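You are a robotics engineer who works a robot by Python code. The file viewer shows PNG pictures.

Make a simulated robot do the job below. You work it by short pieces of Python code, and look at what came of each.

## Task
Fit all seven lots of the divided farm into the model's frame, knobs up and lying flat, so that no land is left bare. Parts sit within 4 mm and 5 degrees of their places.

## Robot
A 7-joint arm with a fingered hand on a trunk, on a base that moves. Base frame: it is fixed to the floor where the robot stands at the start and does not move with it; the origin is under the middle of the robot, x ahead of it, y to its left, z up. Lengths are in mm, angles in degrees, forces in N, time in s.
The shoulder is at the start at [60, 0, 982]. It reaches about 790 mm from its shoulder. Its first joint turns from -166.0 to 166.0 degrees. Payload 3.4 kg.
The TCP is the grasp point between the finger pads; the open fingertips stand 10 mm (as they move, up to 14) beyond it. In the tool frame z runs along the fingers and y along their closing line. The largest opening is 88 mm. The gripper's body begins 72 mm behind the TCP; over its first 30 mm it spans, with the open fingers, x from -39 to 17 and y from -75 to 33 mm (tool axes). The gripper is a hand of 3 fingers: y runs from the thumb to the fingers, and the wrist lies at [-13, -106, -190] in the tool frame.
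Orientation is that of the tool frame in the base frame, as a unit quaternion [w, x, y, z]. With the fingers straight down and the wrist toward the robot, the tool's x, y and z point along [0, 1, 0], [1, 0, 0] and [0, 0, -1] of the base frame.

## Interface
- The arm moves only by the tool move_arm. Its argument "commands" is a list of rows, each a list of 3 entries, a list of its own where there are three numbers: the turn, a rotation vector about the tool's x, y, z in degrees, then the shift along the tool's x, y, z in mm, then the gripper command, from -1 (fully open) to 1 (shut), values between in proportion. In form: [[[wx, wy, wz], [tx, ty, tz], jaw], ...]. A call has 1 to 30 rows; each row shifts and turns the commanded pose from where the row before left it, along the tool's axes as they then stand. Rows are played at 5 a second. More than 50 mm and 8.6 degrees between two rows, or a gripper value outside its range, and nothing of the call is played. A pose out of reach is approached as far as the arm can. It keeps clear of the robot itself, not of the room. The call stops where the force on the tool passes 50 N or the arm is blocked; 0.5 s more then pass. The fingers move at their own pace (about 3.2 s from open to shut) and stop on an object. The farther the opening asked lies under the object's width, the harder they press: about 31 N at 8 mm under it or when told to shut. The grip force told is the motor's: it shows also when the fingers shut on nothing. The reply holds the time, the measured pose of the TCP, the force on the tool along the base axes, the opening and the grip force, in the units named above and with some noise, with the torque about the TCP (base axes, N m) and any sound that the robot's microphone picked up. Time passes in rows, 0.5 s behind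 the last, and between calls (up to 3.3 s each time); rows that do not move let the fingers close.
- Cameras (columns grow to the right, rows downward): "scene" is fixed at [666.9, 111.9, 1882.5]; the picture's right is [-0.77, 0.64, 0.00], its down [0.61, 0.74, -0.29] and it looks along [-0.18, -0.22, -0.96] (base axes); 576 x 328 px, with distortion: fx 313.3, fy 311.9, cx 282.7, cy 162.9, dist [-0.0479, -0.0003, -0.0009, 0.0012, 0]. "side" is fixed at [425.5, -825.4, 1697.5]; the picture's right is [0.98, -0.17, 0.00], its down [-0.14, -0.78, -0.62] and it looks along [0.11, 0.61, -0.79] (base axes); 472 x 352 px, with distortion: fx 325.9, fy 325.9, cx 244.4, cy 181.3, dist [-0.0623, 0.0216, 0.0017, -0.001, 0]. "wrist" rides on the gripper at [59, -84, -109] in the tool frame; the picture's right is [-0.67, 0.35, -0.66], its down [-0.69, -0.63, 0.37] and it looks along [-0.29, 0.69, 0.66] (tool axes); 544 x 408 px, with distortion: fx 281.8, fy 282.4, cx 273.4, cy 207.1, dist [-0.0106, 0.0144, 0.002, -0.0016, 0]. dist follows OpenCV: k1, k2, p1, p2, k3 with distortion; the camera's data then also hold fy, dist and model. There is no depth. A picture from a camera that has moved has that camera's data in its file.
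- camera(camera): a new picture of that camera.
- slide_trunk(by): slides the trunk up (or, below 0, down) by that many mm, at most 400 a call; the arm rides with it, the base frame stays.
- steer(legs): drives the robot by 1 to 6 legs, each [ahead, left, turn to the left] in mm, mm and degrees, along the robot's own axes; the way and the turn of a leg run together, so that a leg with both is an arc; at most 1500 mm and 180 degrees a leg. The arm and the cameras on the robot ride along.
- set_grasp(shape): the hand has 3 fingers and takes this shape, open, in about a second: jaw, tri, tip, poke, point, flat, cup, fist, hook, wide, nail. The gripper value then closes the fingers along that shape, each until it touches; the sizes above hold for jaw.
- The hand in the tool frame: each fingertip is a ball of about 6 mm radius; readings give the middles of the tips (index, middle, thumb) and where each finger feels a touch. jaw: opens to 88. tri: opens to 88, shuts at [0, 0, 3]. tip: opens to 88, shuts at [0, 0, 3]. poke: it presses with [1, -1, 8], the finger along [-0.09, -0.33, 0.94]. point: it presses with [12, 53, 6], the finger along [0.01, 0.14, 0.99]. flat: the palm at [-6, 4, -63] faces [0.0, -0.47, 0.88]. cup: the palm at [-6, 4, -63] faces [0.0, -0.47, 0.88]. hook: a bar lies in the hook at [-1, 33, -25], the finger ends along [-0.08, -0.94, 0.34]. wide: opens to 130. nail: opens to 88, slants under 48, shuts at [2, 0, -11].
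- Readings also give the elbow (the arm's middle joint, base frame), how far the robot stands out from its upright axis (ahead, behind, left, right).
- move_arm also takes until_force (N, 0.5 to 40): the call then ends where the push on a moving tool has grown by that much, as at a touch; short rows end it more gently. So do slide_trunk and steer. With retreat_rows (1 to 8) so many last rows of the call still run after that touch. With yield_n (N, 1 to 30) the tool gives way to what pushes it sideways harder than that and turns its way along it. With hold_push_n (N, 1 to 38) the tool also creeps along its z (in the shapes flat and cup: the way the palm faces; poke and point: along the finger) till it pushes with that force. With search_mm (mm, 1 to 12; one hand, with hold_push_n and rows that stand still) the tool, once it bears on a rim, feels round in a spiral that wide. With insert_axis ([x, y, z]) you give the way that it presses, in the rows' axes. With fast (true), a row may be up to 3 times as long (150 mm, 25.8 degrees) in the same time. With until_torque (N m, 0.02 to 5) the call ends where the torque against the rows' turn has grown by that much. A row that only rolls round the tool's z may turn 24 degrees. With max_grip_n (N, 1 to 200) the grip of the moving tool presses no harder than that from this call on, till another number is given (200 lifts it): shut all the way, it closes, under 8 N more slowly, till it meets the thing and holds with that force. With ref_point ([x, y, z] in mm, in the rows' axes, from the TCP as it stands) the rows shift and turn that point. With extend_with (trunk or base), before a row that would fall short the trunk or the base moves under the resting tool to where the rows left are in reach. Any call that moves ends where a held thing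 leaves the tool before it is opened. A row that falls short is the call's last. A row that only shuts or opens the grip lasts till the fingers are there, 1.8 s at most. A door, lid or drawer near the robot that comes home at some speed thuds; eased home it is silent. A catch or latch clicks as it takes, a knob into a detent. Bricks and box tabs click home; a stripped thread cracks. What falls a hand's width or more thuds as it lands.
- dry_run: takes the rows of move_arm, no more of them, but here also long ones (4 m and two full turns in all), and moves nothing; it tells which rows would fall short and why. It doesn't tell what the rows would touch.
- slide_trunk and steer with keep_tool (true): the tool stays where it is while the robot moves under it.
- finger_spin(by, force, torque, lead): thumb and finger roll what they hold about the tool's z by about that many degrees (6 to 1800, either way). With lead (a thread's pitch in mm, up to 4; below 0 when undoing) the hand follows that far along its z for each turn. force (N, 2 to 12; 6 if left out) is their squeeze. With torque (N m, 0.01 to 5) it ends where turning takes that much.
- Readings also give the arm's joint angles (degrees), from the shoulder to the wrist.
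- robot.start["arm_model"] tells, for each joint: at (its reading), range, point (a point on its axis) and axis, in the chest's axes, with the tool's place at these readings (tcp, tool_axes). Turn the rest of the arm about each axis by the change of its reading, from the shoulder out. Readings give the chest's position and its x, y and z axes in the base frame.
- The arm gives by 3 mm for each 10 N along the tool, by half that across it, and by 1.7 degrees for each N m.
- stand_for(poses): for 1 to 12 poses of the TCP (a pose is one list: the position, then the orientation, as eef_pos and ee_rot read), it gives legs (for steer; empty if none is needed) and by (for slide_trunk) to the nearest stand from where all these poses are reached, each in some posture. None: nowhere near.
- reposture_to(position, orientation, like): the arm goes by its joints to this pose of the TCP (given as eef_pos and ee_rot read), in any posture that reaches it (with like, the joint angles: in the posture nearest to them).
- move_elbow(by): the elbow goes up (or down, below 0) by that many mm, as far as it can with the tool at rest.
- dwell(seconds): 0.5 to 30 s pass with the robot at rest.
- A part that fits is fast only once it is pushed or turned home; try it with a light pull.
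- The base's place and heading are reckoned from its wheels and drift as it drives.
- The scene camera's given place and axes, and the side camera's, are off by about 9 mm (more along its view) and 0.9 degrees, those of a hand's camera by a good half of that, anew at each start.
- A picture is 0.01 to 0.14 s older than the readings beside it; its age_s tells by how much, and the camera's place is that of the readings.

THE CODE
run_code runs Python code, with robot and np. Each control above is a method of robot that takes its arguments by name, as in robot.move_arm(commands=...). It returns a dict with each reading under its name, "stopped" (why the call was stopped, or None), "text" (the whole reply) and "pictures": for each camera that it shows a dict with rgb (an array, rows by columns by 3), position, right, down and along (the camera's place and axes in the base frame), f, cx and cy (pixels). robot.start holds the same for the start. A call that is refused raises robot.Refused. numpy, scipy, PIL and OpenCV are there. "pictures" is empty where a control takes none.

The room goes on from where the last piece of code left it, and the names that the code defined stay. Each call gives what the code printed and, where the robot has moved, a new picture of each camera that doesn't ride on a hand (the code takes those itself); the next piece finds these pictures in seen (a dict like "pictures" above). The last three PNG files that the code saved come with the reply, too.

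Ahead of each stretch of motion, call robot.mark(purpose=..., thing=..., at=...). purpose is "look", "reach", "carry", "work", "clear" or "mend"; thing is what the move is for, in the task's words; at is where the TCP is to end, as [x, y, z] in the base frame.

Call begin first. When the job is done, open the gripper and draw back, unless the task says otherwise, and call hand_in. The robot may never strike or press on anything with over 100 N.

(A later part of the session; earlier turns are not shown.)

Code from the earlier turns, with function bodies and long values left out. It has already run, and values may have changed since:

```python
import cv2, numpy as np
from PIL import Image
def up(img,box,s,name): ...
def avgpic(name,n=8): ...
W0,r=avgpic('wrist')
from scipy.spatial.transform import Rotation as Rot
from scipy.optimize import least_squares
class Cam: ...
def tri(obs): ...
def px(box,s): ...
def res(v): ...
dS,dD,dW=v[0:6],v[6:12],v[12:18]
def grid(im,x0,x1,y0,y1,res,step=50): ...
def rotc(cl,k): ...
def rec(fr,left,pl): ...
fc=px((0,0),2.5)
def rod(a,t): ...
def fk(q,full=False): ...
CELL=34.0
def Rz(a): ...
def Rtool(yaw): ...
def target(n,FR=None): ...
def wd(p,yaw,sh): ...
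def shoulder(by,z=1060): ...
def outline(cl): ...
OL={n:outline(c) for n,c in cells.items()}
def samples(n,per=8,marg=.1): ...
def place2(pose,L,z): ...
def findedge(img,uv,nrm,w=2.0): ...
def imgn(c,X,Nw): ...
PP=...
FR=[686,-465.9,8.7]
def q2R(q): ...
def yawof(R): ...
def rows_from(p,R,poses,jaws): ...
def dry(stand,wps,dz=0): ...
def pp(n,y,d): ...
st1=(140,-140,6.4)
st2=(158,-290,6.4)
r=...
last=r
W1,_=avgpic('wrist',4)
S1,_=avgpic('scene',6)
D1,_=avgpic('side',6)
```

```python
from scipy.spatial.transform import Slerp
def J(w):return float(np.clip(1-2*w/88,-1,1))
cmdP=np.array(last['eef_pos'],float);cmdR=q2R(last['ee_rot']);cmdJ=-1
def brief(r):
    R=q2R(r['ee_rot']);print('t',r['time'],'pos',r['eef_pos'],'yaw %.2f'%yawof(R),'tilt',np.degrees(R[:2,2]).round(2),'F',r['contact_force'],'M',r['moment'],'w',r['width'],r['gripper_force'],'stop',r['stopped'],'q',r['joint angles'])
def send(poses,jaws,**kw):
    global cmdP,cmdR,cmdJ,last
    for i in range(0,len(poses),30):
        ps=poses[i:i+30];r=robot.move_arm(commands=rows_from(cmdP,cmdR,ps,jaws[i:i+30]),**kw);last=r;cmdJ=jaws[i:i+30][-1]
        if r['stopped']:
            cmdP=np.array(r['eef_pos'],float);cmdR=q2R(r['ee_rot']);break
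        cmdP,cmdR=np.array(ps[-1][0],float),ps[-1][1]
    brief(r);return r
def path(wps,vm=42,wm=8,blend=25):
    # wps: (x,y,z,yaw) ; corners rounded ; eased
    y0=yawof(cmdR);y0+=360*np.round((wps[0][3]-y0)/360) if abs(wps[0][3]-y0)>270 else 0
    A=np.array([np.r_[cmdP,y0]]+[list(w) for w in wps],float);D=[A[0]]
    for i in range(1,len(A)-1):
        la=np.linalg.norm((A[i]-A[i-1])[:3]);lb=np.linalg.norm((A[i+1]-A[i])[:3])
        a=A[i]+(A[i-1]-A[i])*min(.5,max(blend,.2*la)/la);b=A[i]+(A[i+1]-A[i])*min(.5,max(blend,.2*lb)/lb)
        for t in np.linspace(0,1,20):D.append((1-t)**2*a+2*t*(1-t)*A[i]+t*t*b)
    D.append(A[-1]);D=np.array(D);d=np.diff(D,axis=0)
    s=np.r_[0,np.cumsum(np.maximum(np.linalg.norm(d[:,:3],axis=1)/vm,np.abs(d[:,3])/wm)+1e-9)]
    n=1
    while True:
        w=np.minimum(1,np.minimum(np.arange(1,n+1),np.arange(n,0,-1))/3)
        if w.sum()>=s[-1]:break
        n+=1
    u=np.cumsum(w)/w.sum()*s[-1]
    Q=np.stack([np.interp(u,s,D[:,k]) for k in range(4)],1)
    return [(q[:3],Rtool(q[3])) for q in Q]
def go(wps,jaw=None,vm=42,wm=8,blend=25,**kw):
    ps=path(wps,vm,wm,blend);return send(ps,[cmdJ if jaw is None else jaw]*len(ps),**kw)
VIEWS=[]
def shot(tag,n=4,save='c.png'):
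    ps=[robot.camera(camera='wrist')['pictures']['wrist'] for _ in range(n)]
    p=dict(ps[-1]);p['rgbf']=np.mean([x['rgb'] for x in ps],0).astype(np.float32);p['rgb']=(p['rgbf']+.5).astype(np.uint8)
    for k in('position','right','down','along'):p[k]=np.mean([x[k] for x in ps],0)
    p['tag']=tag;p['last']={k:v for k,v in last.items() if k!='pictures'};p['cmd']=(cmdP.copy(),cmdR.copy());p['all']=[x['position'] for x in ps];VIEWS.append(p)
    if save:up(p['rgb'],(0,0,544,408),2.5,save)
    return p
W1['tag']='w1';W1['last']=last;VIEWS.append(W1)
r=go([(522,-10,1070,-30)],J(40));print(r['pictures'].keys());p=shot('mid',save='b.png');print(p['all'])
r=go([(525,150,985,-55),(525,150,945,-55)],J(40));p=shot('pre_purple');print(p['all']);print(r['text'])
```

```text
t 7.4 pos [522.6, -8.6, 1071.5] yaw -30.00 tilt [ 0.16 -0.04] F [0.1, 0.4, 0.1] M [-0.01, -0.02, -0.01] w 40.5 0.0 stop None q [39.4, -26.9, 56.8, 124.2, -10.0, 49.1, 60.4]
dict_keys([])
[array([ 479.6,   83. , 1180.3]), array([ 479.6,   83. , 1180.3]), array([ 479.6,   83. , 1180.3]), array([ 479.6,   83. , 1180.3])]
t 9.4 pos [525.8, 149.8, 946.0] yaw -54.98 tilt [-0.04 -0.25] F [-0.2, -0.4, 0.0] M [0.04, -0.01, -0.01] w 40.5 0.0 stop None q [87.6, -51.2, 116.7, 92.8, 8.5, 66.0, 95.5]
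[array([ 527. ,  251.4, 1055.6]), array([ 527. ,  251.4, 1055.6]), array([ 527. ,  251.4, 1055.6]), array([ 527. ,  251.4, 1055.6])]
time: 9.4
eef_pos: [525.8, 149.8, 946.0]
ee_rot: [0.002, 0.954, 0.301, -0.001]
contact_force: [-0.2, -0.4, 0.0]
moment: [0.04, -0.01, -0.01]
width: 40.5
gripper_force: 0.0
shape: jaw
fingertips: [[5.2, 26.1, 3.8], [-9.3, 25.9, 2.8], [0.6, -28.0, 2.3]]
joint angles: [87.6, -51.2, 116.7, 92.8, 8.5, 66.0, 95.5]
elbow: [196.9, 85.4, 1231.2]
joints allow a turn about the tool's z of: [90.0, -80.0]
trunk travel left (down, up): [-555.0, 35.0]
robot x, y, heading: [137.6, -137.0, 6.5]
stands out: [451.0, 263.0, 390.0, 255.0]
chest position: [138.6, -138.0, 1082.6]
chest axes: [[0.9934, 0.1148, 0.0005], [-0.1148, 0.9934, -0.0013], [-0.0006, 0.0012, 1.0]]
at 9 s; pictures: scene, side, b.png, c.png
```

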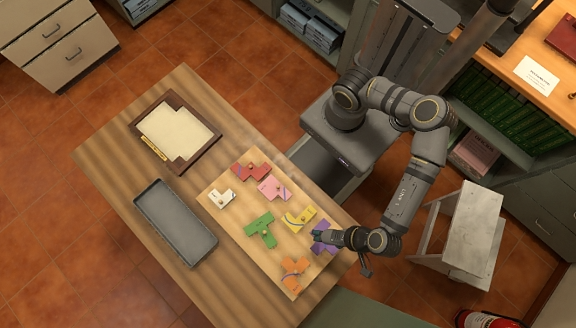

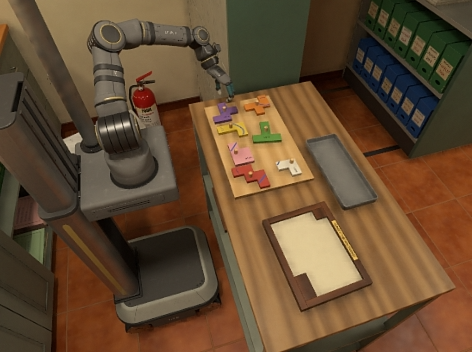

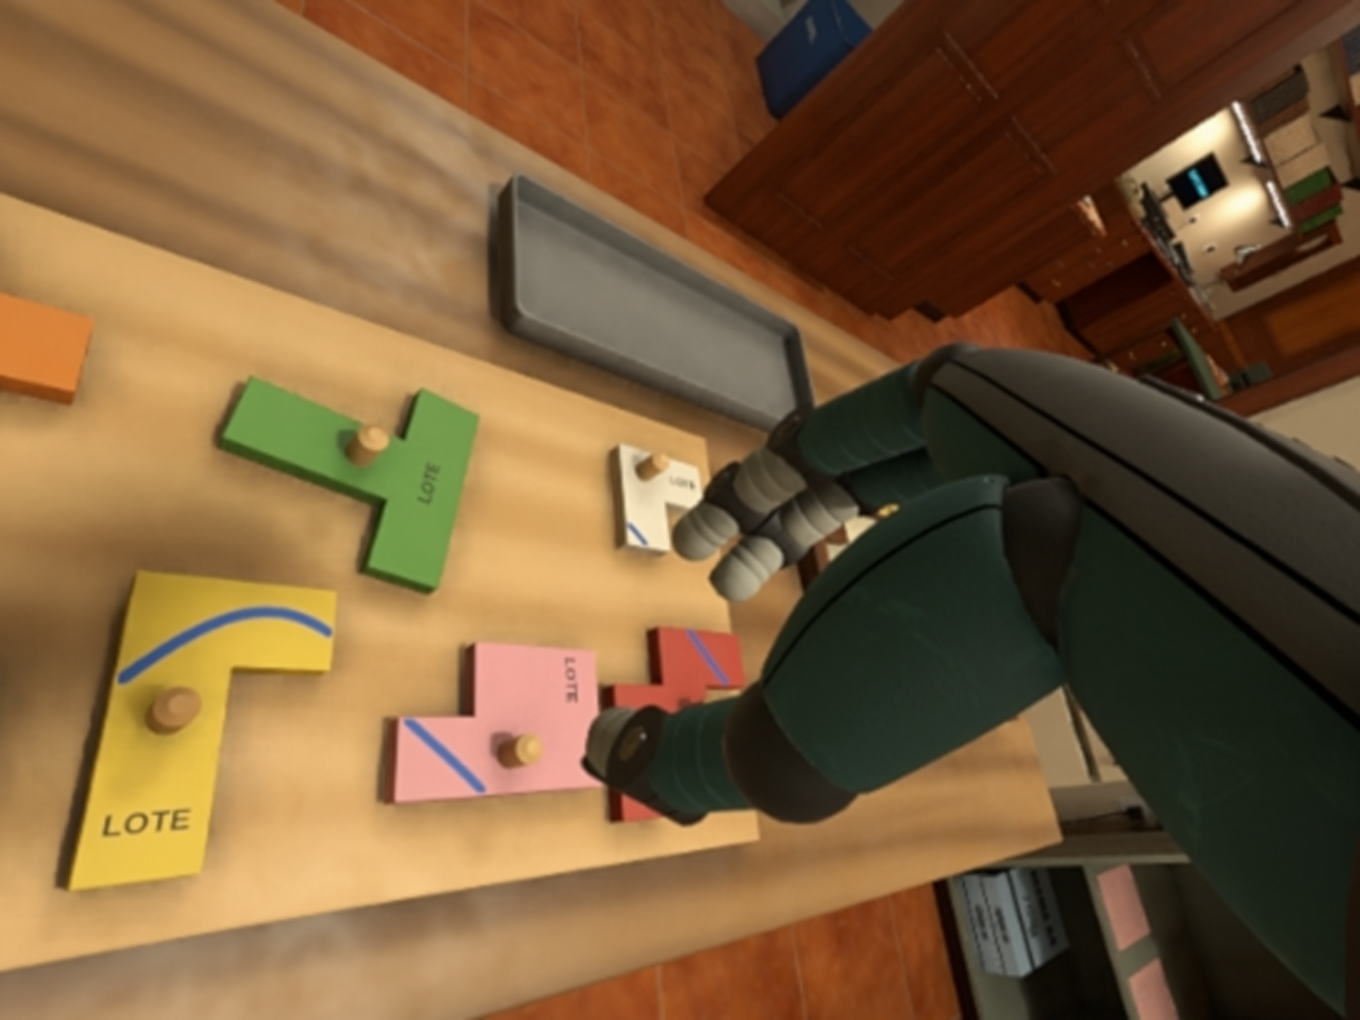

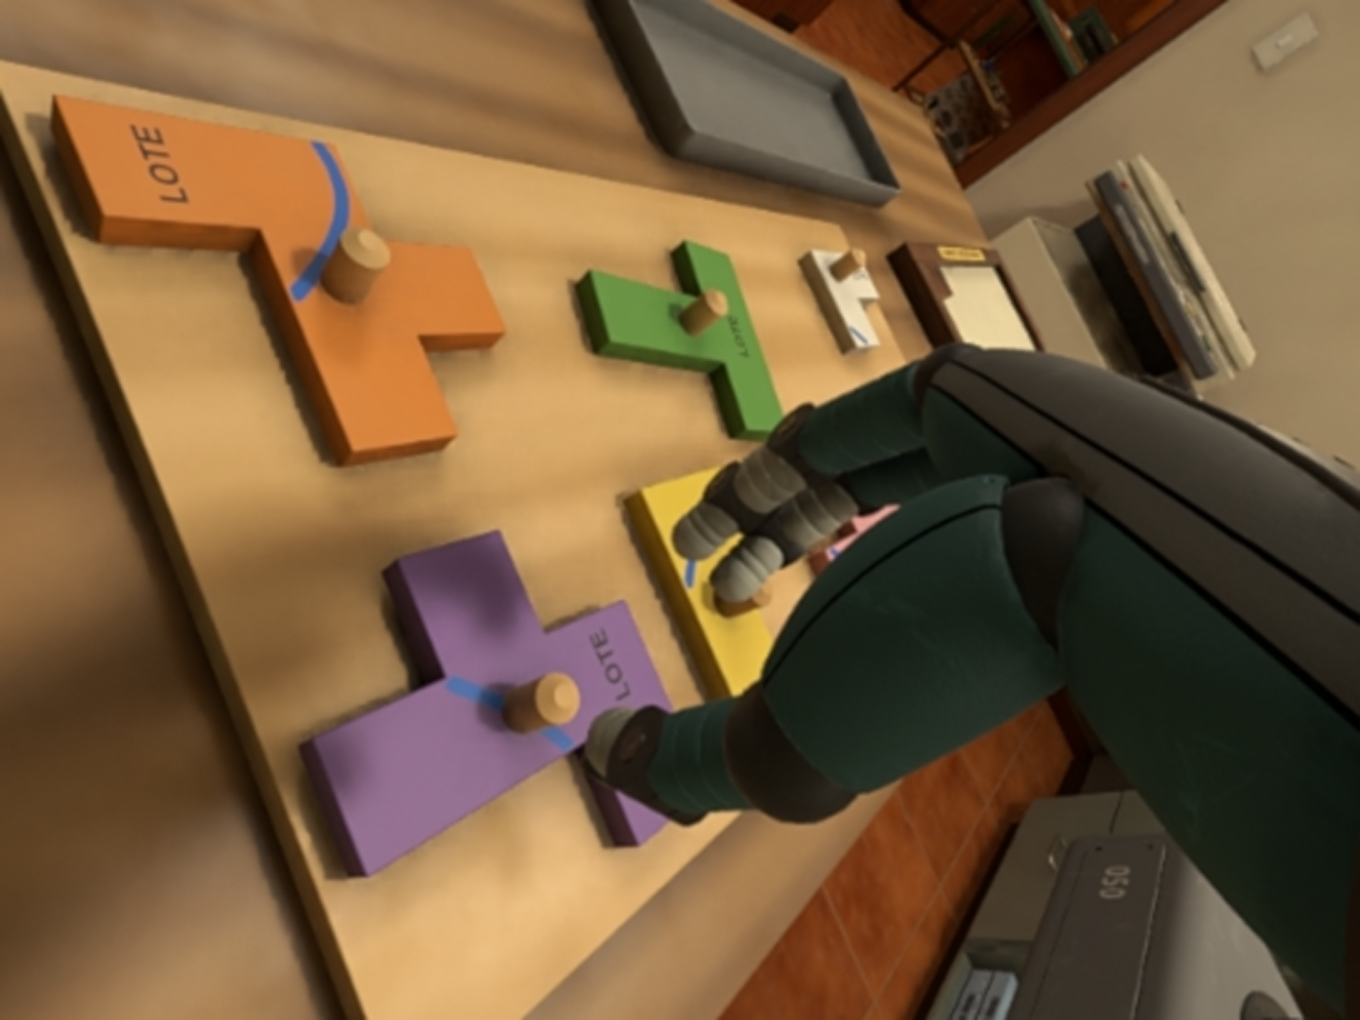

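```python
def polymask(pts,dil=3):
    m=np.zeros((408,544),np.uint8);cv2.fillPoly(m,[np.round(np.array(pts)/2.5).astype(np.int32)],1);return cv2.dilate(m,np.ones((2*dil+1,)*2,np.uint8))
tail=[(1060,685),(1200,880),(1345,1020),(1360,1020),(1360,470),(1150,375),(950,340),(815,400)]
M88=polymask([(745,430),(705,470),(712,495),(745,530),(790,530),(860,500),(790,590),(750,670),(715,710),(635,760),(600,760),(570,815),(522,860),(520,915),(560,925),(620,880),(670,888),(700,850),(770,808),(830,795)]+tail)
M40=polymask([(790,408),(750,455),(715,470),(672,525),(680,555),(710,562),(712,590),(740,602),(800,560),(815,575),(780,620),(760,685),(730,700),(670,710),(610,708),(585,735),(582,765),(680,826),(750,808),(800,826),(860,795)]+tail)
W0['mask']=M88;W1['mask']=M88;VIEWS[1]['mask']=M40;VIEWS[2]['mask']=M40;W0['tag']='w0'
def inmask(m,uv):
    u=np.round(uv).astype(int);ins=(u[:,0]>3)&(u[:,0]<540)&(u[:,1]>3)&(u[:,1]<404)
    o=np.ones(len(uv),bool);o[ins]=m[u[ins,1],u[ins,0]]>0;return o
def knobmask(c,poses,m):
    m=m.copy();a=np.linspace(0,2*np.pi,16)
    for x,y,z in poses:
        X=np.vstack([np.c_[x+8*np.cos(a),y+8*np.sin(a),np.full(16,zz)] for zz in(z,z+20)])
        if (((X-c.t)@c.R)[:,2]<30).any():continue
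        uv=c.proj(X)
        if np.abs(uv).max()>2000:continue
        h=cv2.convexHull(np.round(uv).astype(np.int32));cv2.fillPoly(m,[h],1);cv2.polylines(m,[h],True,1,3)
    return m
def overlay(p,c,items,name,box=(0,0,544,408),s=2.5):
    x0,y0,x1,y1=box;im=cv2.resize(p['rgb'][y0:y1,x0:x1],None,fx=s,fy=s,interpolation=cv2.INTER_CUBIC)
    for X,col in items:
        if (((X-c.t)@c.R)[:,2]<20).any():continue
        X=np.vstack([np.linspace(X[i],X[(i+1)%len(X)],6) for i in range(len(X))])
        uv=(c.proj(X)-[x0,y0]+.5)*s-.5
        if np.abs(uv).max()<1e4:cv2.polylines(im,[np.round(uv*16).astype(np.int32)],True,col,1,cv2.LINE_AA,4)
    if name:Image.fromarray(im).save(name)
    return im
GAP=.55
def poly(n,pose,z,g=None):
    P,N=OL[n];return place2(pose,P*CELL-N*(GAP if g is None else g),z)
p=VIEWS[2];c=Cam(p,dW)
def balls(p,c):
    l=p['last'];R=q2R(l['ee_rot']);out=[];a=np.linspace(0,2*np.pi,20)
    for t in l['fingertips']:
        X=R@t+l['eef_pos'];d=(X-c.t)/np.linalg.norm(X-c.t);e1=np.cross(d,[0,0,1]);e1/=np.linalg.norm(e1);e2=np.cross(d,e1)
        out.append((X+6*np.outer(np.cos(a),e1)+6*np.outer(np.sin(a),e2),(255,0,0)))
    return out
overlay(p,c,[(poly(n,PP[n],881),(0,255,255)) for n in PP]+balls(p,c)+[(poly('frame',FR,875,-1),(0,255,0))],'a.png')
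overlay(p,c,balls(p,c),'b.png',(220,170,340,330),8)
p=VIEWS[1];c=Cam(p,dW);overlay(p,c,[(poly(n,PP[n],881),(0,255,255)) for n in PP],'c.png')
for p in VIEWS:
    l=p['last'];R=q2R(l['ee_rot']);c=Cam(p);print((R.T@(c.t-l['eef_pos'])).round(2),np.degrees(Rot.from_matrix(R.T@c.R).as_rotvec()).round(2))
```

```text
[  58.94  -84.03 -109.95] [-41.6   46.73 130.87]
[  57.91  -82.74 -108.98] [-41.54  46.94 130.73]
[  58.95  -82.16 -110.05] [-41.37  46.73 130.65]
at 9 s; pictures: a.png, b.png, c.png
```

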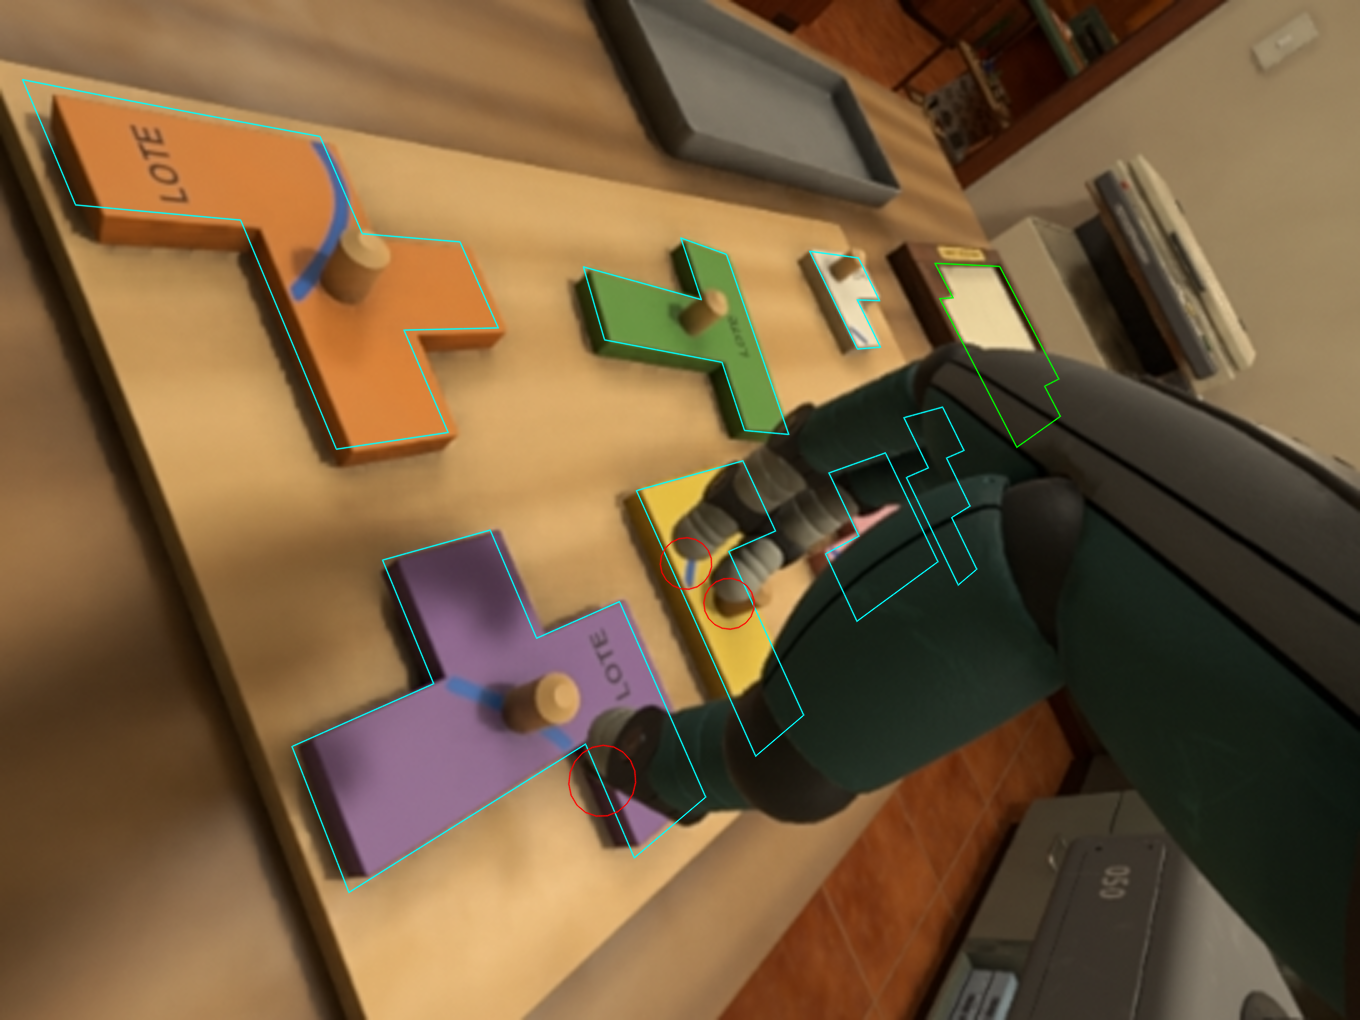

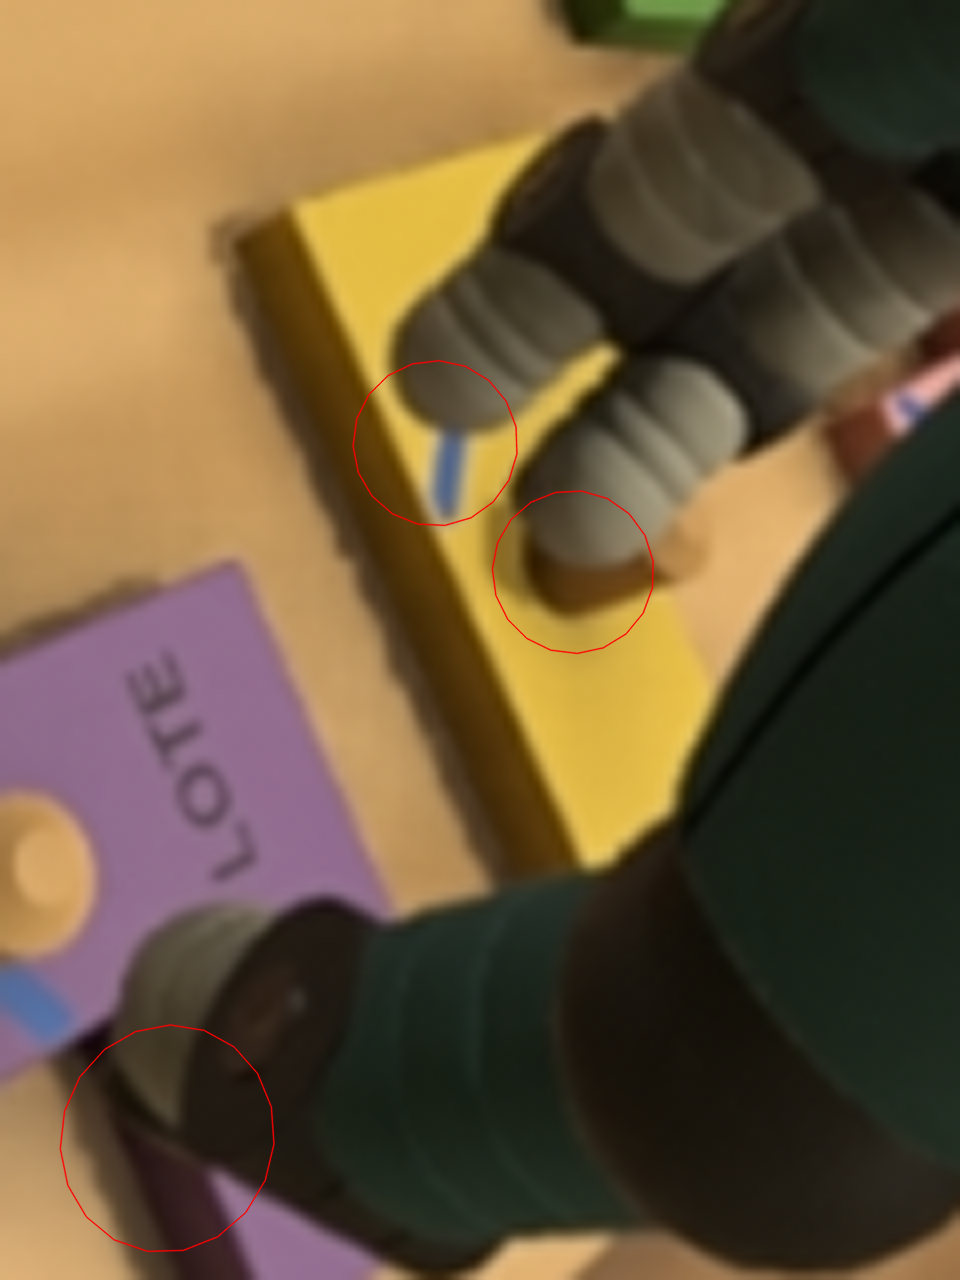

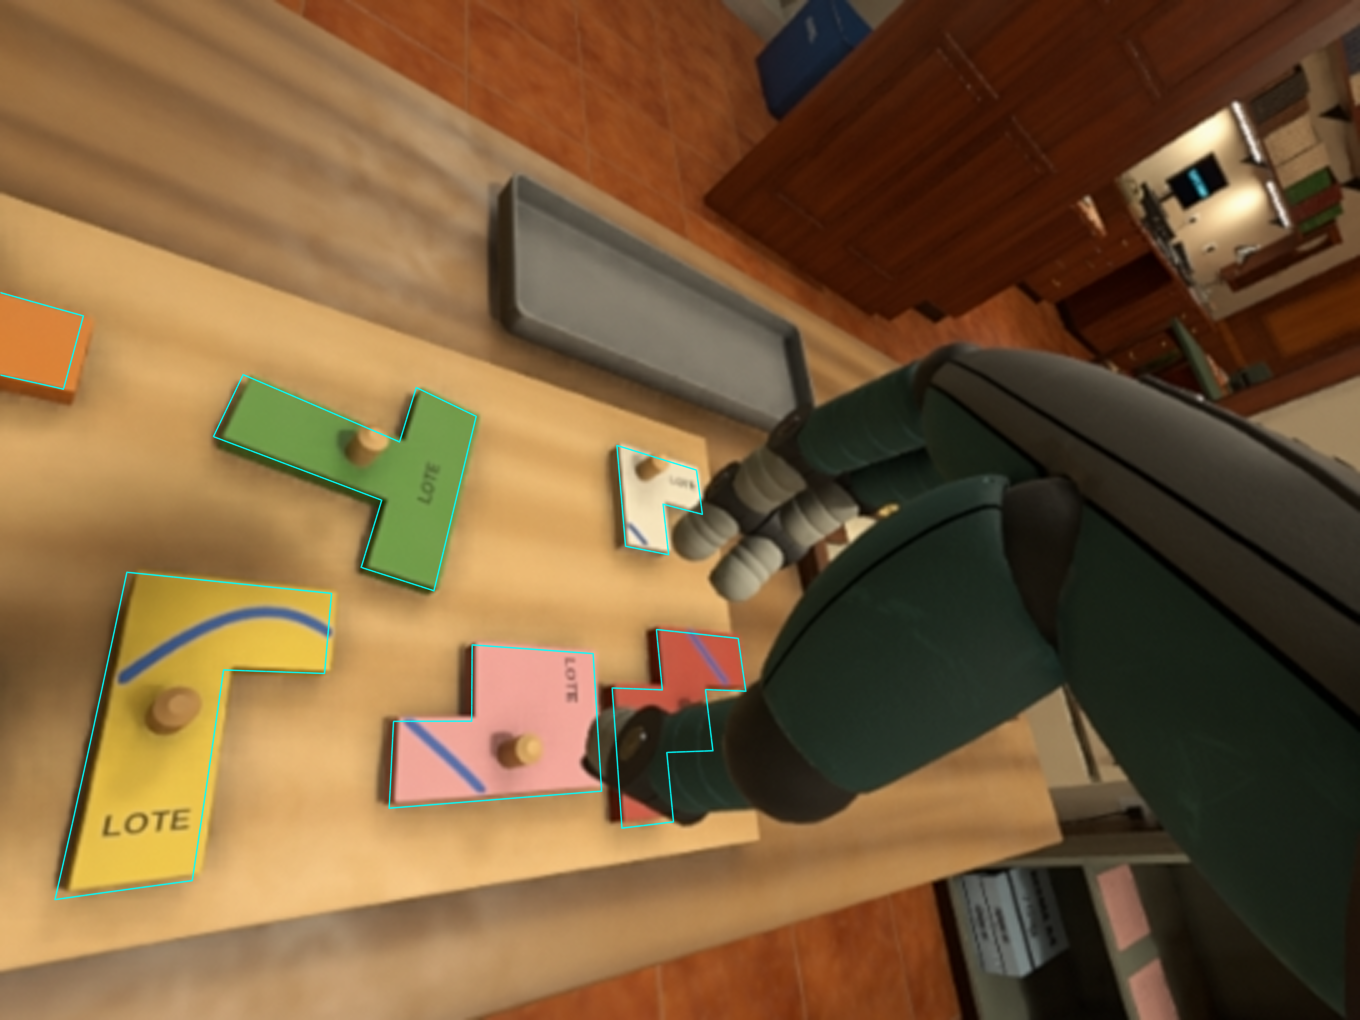

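```python
import copy
def adj(c,d):
    c=copy.copy(c);c.t=c.t+c.R@np.array(d[:3]);c.R=c.R@Rot.from_rotvec(np.radians(d[3:6])).as_matrix();return c
def adjw(c,d,piv):
    c=copy.copy(c);Q=Rot.from_rotvec(np.radians(d[3:6])).as_matrix();c.t=Q@(c.t-piv)+piv+d[:3];c.R=Q@c.R;return c
c0=Cam(W0);Rs=q2R(robot.start['ee_rot']);tC=Rs.T@(c0.t-robot.start['eef_pos']);RC=Rs.T@c0.R;print(tC)
def toolcam(d):
    c=Cam(W0);c.t=np.array([58.8,-83.8,-109.3]);c.R=RC;return adj(c,d)
man={'pre_purple':[(57,95),(104,210),(261,230),(471,248),(347,457),(457,435),(499,530),(398,560),(314,739),(366,874),(626,601),(591,270),(686,241),(641,489),(812,251)],
'mid':[(93,318),(251,376),(221,437),(421,389),(479,415),(139,571),(336,591),(70,889),(200,873),(474,643),(396,802),(620,444),(657,628)],
'w1':[(54,143),(203,239),(45,335),(32,385),(153,482),(9,615),(142,517),(349,599),(372,393),(446,465),(296,450)]}
VS=[W0]+VIEWS;CAMS={}
for p in VS:
    c=Cam(p,dW)
    if p['tag'] in man:
        X=np.vstack([poly(n,PP[n],881) for n in PP]);uv=c.proj(X);m=np.array([fc(*a) for a in man[p['tag']]])
        idx=np.linalg.norm(uv[None]-m[:,None],axis=2).argmin(1)
        so=least_squares(lambda d:(adj(c,d).proj(X[idx])-m).ravel(),np.zeros(6));c=adj(c,so.x);print(p['tag'],so.x.round(2),np.std(so.fun))
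    CAMS[p['tag']]=c
TH=10
def edgeobs(p,c,poses,z,w=1.5,bottom=False):
    m=knobmask(c,[(v[0],v[1],z) for v in poses.values()],p['mask']);out=[]
    for n,v in poses.items():
        U,Nn,I=samples(n);X=place2(v,U*CELL-Nn*GAP,z);Nw=Nn@Rz(v[2])[:2,:2].T
        uv,nr=imgn(c,X,Nw);ok=~inmask(m,uv)&(((X-c.t)@c.R)[:,2]>30)
        if ok.sum()<3:continue
        s,g=findedge(p['rgbf'],uv[ok],nr[ok],w);k=g>8;near=(((c.t[:2]-X[:,:2])*Nw).sum(1)>0)
        out.append((n,U[ok][k],Nn[ok][k],(uv[ok]+s[:,None]*nr[ok])[k],nr[ok][k],near[ok][k]))
    return out
names=list(PP);fz=px((220,170),8);tipuv=np.array([fz(468,355),fz(592,492)]);tipX=np.array([[5.2,26.1,3.8],[-9.3,25.9,2.8]])
ZT=881;base=[Cam(p) for p in VS]
v=np.r_[dW,np.zeros(6*len(VS)),np.concatenate([PP[n] for n in names]),ZT,CELL,GAP]
def unpack(v):
    k=6+6*len(VS);cs=[adjw(adj(b,v[:6]),v[6+6*i:12+6*i],b.t) for i,b in enumerate(base)]
    return cs,{n:v[k+3*i:k+3*i+3] for i,n in enumerate(names)},v[-3],v[-2],v[-1]
for it in range(3):
    OB=[edgeobs(p,CAMS[p['tag']],PP,ZT) for p in VS]
    def f(v):
        cs,P,z,ce,g=unpack(v);r=[]
        for c,ob in zip(cs,OB):
            for n,U,Nn,e,nr,_ in ob:
                x=((c.proj(place2(P[n],U*ce-Nn*g,z))-e)*nr).sum(1)/.3;r.append(x/(1+x*x)**.25*.6)
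        r.append(v[:6]/[4,4,5,.4,.4,.4]);r.append(v[6:12]/[4,4,.7,.1,.1,.4])
        for i in range(1,len(VS)):r.append(v[6+6*i:12+6*i]/[.6,.6,.6,.12,.12,.12])
        r.append((toolcam(v[:6]).proj(tipX)-tipuv).ravel()/1.0)
        return np.concatenate(r)
    so=least_squares(f,v);v=so.x;cs,PP,ZT,CELL,GAP=unpack(v);CAMS={p['tag']:c for p,c in zip(VS,cs)}
sd=np.sqrt(np.diag(np.linalg.inv(so.jac.T@so.jac)))
print(v[:6].round(2),sd[:6].round(2));print(v[6:6+6*len(VS)].reshape(-1,6).round(2));print({n:PP[n].round(2) for n in PP},ZT,CELL,GAP,sd[-6:].round(2),so.fun[-4:],np.std(so.fun))
dW=v[:6].copy()
p=VIEWS[2];c=CAMS['pre_purple']
overlay(p,c,[(poly(n,PP[n],ZT),(0,255,255)) for n in PP]+[(poly(n,PP[n],ZT-10),(255,255,0)) for n in PP]+balls(p,Cam(p,dW)),'a.png',(0,20,340,360),4)
```

```text
[  58.1  -84.  -109.3]
w1 [  8.94 -11.74  -0.02  -1.12  -0.76  -0.62] 0.6565881673408126
mid [ 1.72 -2.54 -3.73 -0.4  -0.37 -0.21] 0.39191106658598446
pre_purple [-0.78 -3.53 -6.89 -0.72 -0.06 -0.61] 0.8662961693800264
[-2.54  2.42  2.12 -0.81  0.09 -0.29] [0.55 0.78 2.64 0.17 0.1  0.17]
[[-0.11  0.74  0.26 -0.01  0.01  0.1 ]
 [ 0.3   0.04 -0.22  0.03 -0.01  0.08]
 [-0.44 -0.23  0.    0.02  0.09 -0.01]
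 [ 0.14  0.18  0.03 -0.07  0.02 -0.13]]
{'red': array([ 557.11, -186.77,    6.05]), 'pink': array([528.52, -77.67,   6.03]), 'white': array([ 703.2 , -154.48,    6.1 ]), 'green': array([653.1 ,  10.05,  -5.45]), 'yellow': array([531.95,  52.16,   5.99]), 'orange': array([652.99, 160.08,   5.94]), 'purple': array([521.92, 146.32,   6.13])} 875.423821738319 33.90107446580306 0.500085363137586 [0.81 1.89 0.25 1.44 0.11 0.03] [-0.94627321  0.3997811   0.68691111 -0.55474443] 0.3061477779631212
at 9 s; pictures: a.png
```

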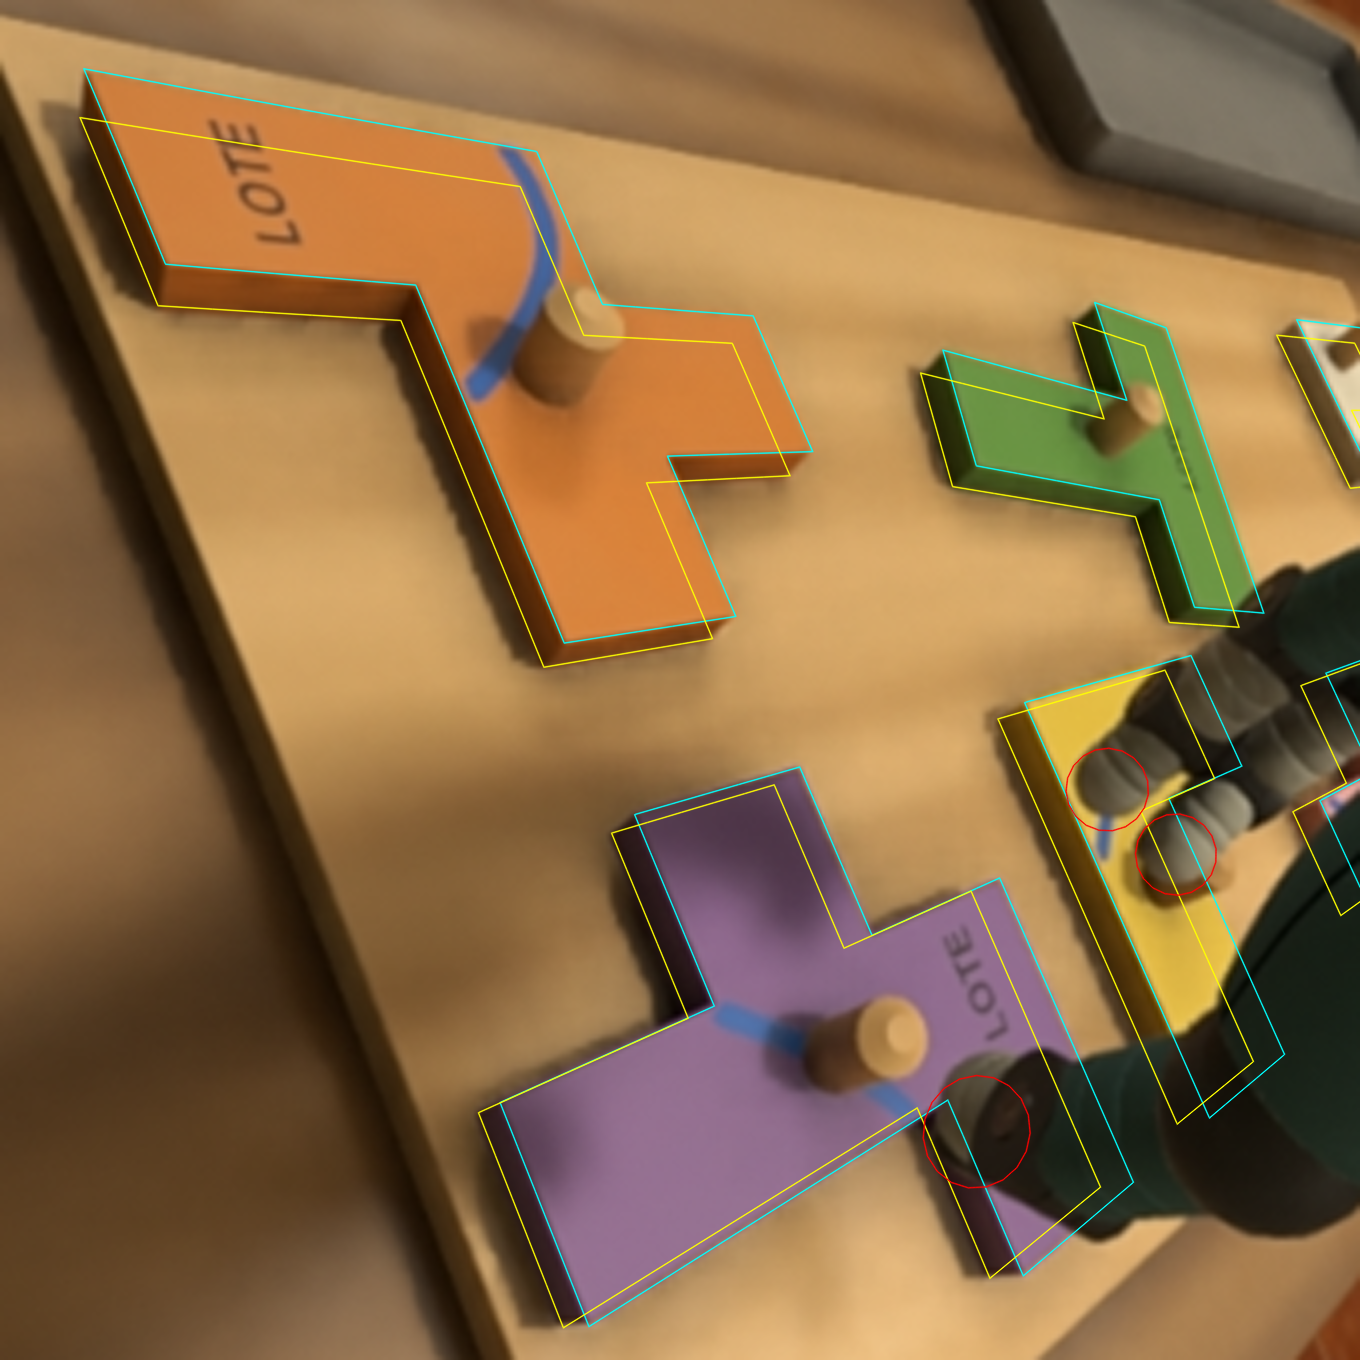

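```python
f4=px((0,20),4);c=CAMS['pre_purple']
for h in (16,18,20):print(h,c.plane([f4(892,1036),f4(892,996),f4(892,1077)],ZT+h).round(1).tolist())
KT=np.array([-2,.4,0])
def grasp_pos(n,yaw):return np.r_[PP[n][:2],ZT+13.5]-Rtool(yaw)@KT
g=grasp_pos('purple',-55);print(g)
robot.mark(purpose='reach',thing='purple lot',at=g.tolist())
r=go([(g[0],g[1],g[2]+25,-55),(*g,-55)],J(30),vm=22,max_grip_n=14)
p=shot('at_purple');print(r['fingertips'])
```

```text
16 [[522.1, 144.9, 891.4], [528.1, 142.5, 891.4], [516.0, 147.3, 891.4]]
18 [[522.1, 146.3, 893.4], [528.1, 143.9, 893.4], [516.2, 148.6, 893.4]]
20 [[522.2, 147.6, 895.4], [528.1, 145.3, 895.4], [516.3, 149.9, 895.4]]
[523.33066483 147.79520922 888.92382174]
t 10.9 pos [523.5, 148.4, 889.0] yaw -54.83 tilt [-0.07 -0.14] F [0.7, 0.6, -0.6] M [0.0, -0.03, -0.03] w 28.2 0.0 stop None q [89.8, -56.3, 121.8, 94.6, 11.1, 59.7, 98.3]
[[5.3, 20.9, 3.1], [-8.9, 21.0, 3.8], [-0.4, -21.0, 3.1]]
at 11 s; pictures: scene, side, c.png
```

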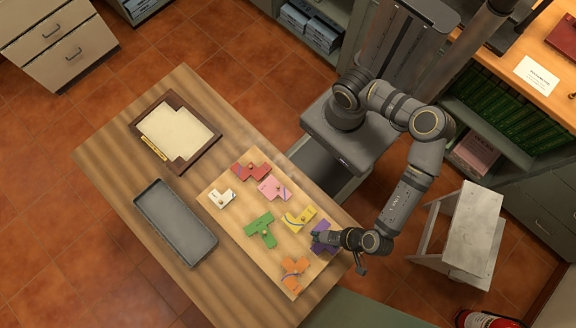

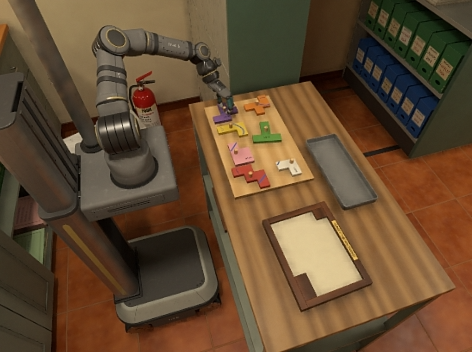

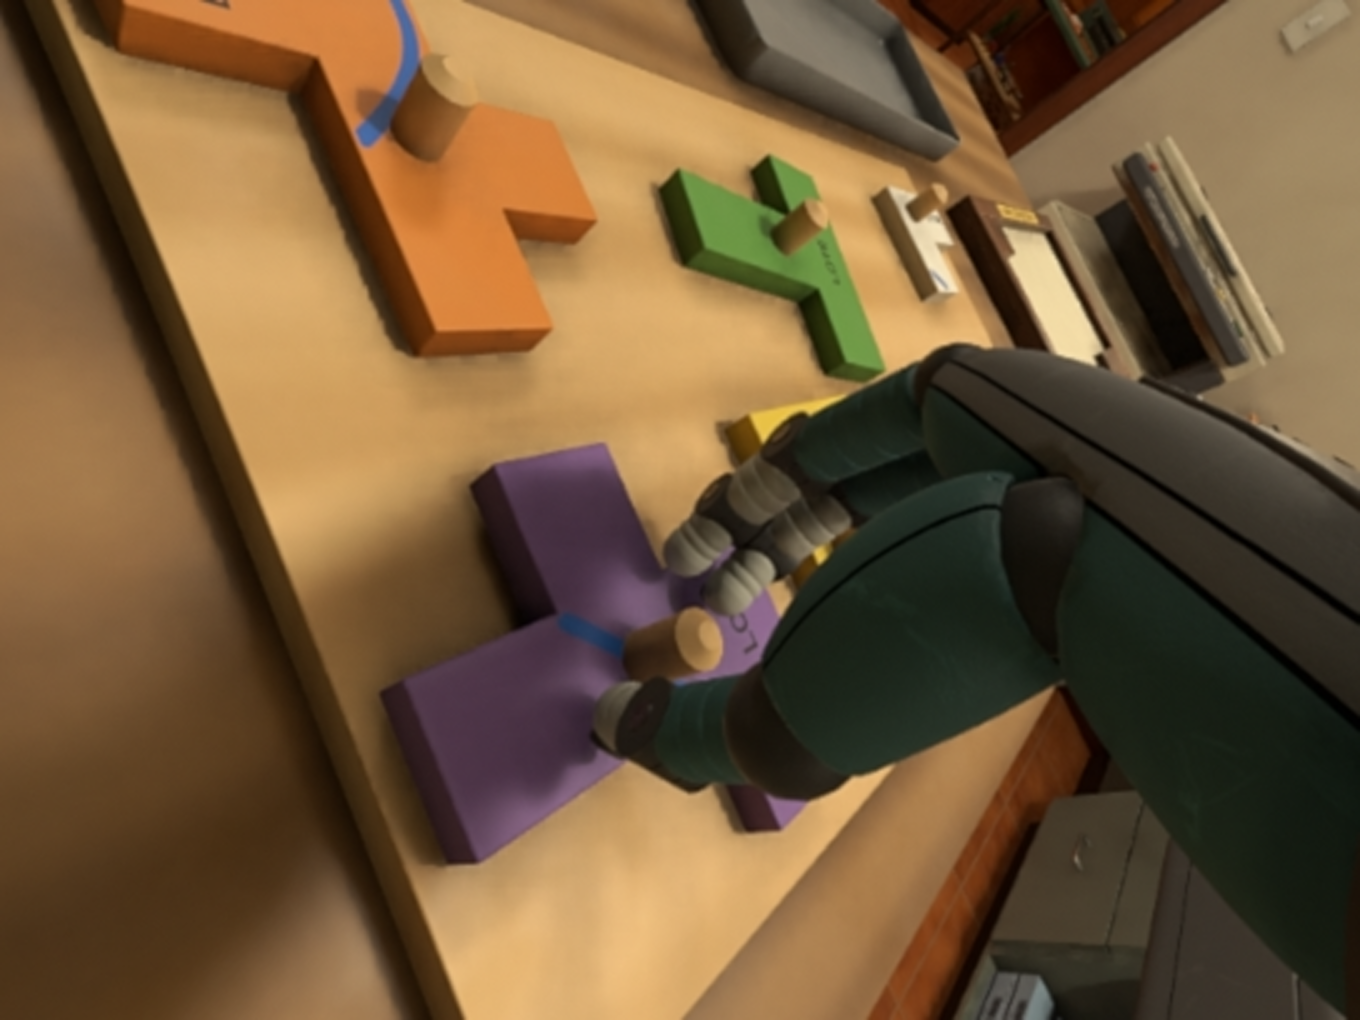

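```python
def hold(j,n=1,**kw):return send([(cmdP.copy(),cmdR.copy())]*n,[j]*n,**kw)
r=hold(1,2,max_grip_n=14);print(r['text'])
p=shot('grip_purple')
Image.fromarray(np.hstack([cv2.resize(q['rgb'][160:360,140:340],None,fx=4,fy=4,interpolation=cv2.INTER_CUBIC) for q in VIEWS[-2:]])).save('b.png')
```

```text
t 12.7 pos [523.6, 148.6, 889.1] yaw -54.83 tilt [-0.07 -0.14] F [1.1, -0.9, 0.5] M [-0.01, 0.02, 0.04] w 2.6 10.0 stop None q [89.8, -56.3, 121.7, 94.5, 11.1, 59.7, 98.3]
time: 12.7
eef_pos: [523.6, 148.6, 889.1]
ee_rot: [0.001, 0.953, 0.302, -0.001]
contact_force: [1.1, -0.9, 0.5]
mean force: [-0.23, 0.13, -0.1]
moment: [-0.01, 0.02, 0.04]
width: 2.6
gripper_force: 10.0
shape: jaw
fingertips: [[4.5, 4.6, 2.9], [-10.2, 8.3, 4.2], [1.1, -8.3, 2.5]]
touch: [[0.4, 2.3, 3.1], [-7.4, 6.0, 3.5], [-1.2, -5.5, 3.1]]
joint angles: [89.8, -56.3, 121.7, 94.5, 11.1, 59.7, 98.3]
elbow: [203.8, 96.4, 1211.9]
joints allow a turn about the tool's z of: [100.0, -80.0]
trunk travel left (down, up): [-555.0, 35.0]
robot x, y, heading: [137.6, -137.0, 6.5]
stands out: [447.0, 263.0, 389.0, 255.0]
chest position: [138.5, -137.7, 1082.3]
chest axes: [[0.9934, 0.1149, 0.0005], [-0.1149, 0.9934, -0.0013], [-0.0006, 0.0012, 1.0]]
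at 13 s; pictures: scene, side, c.png, b.png
```

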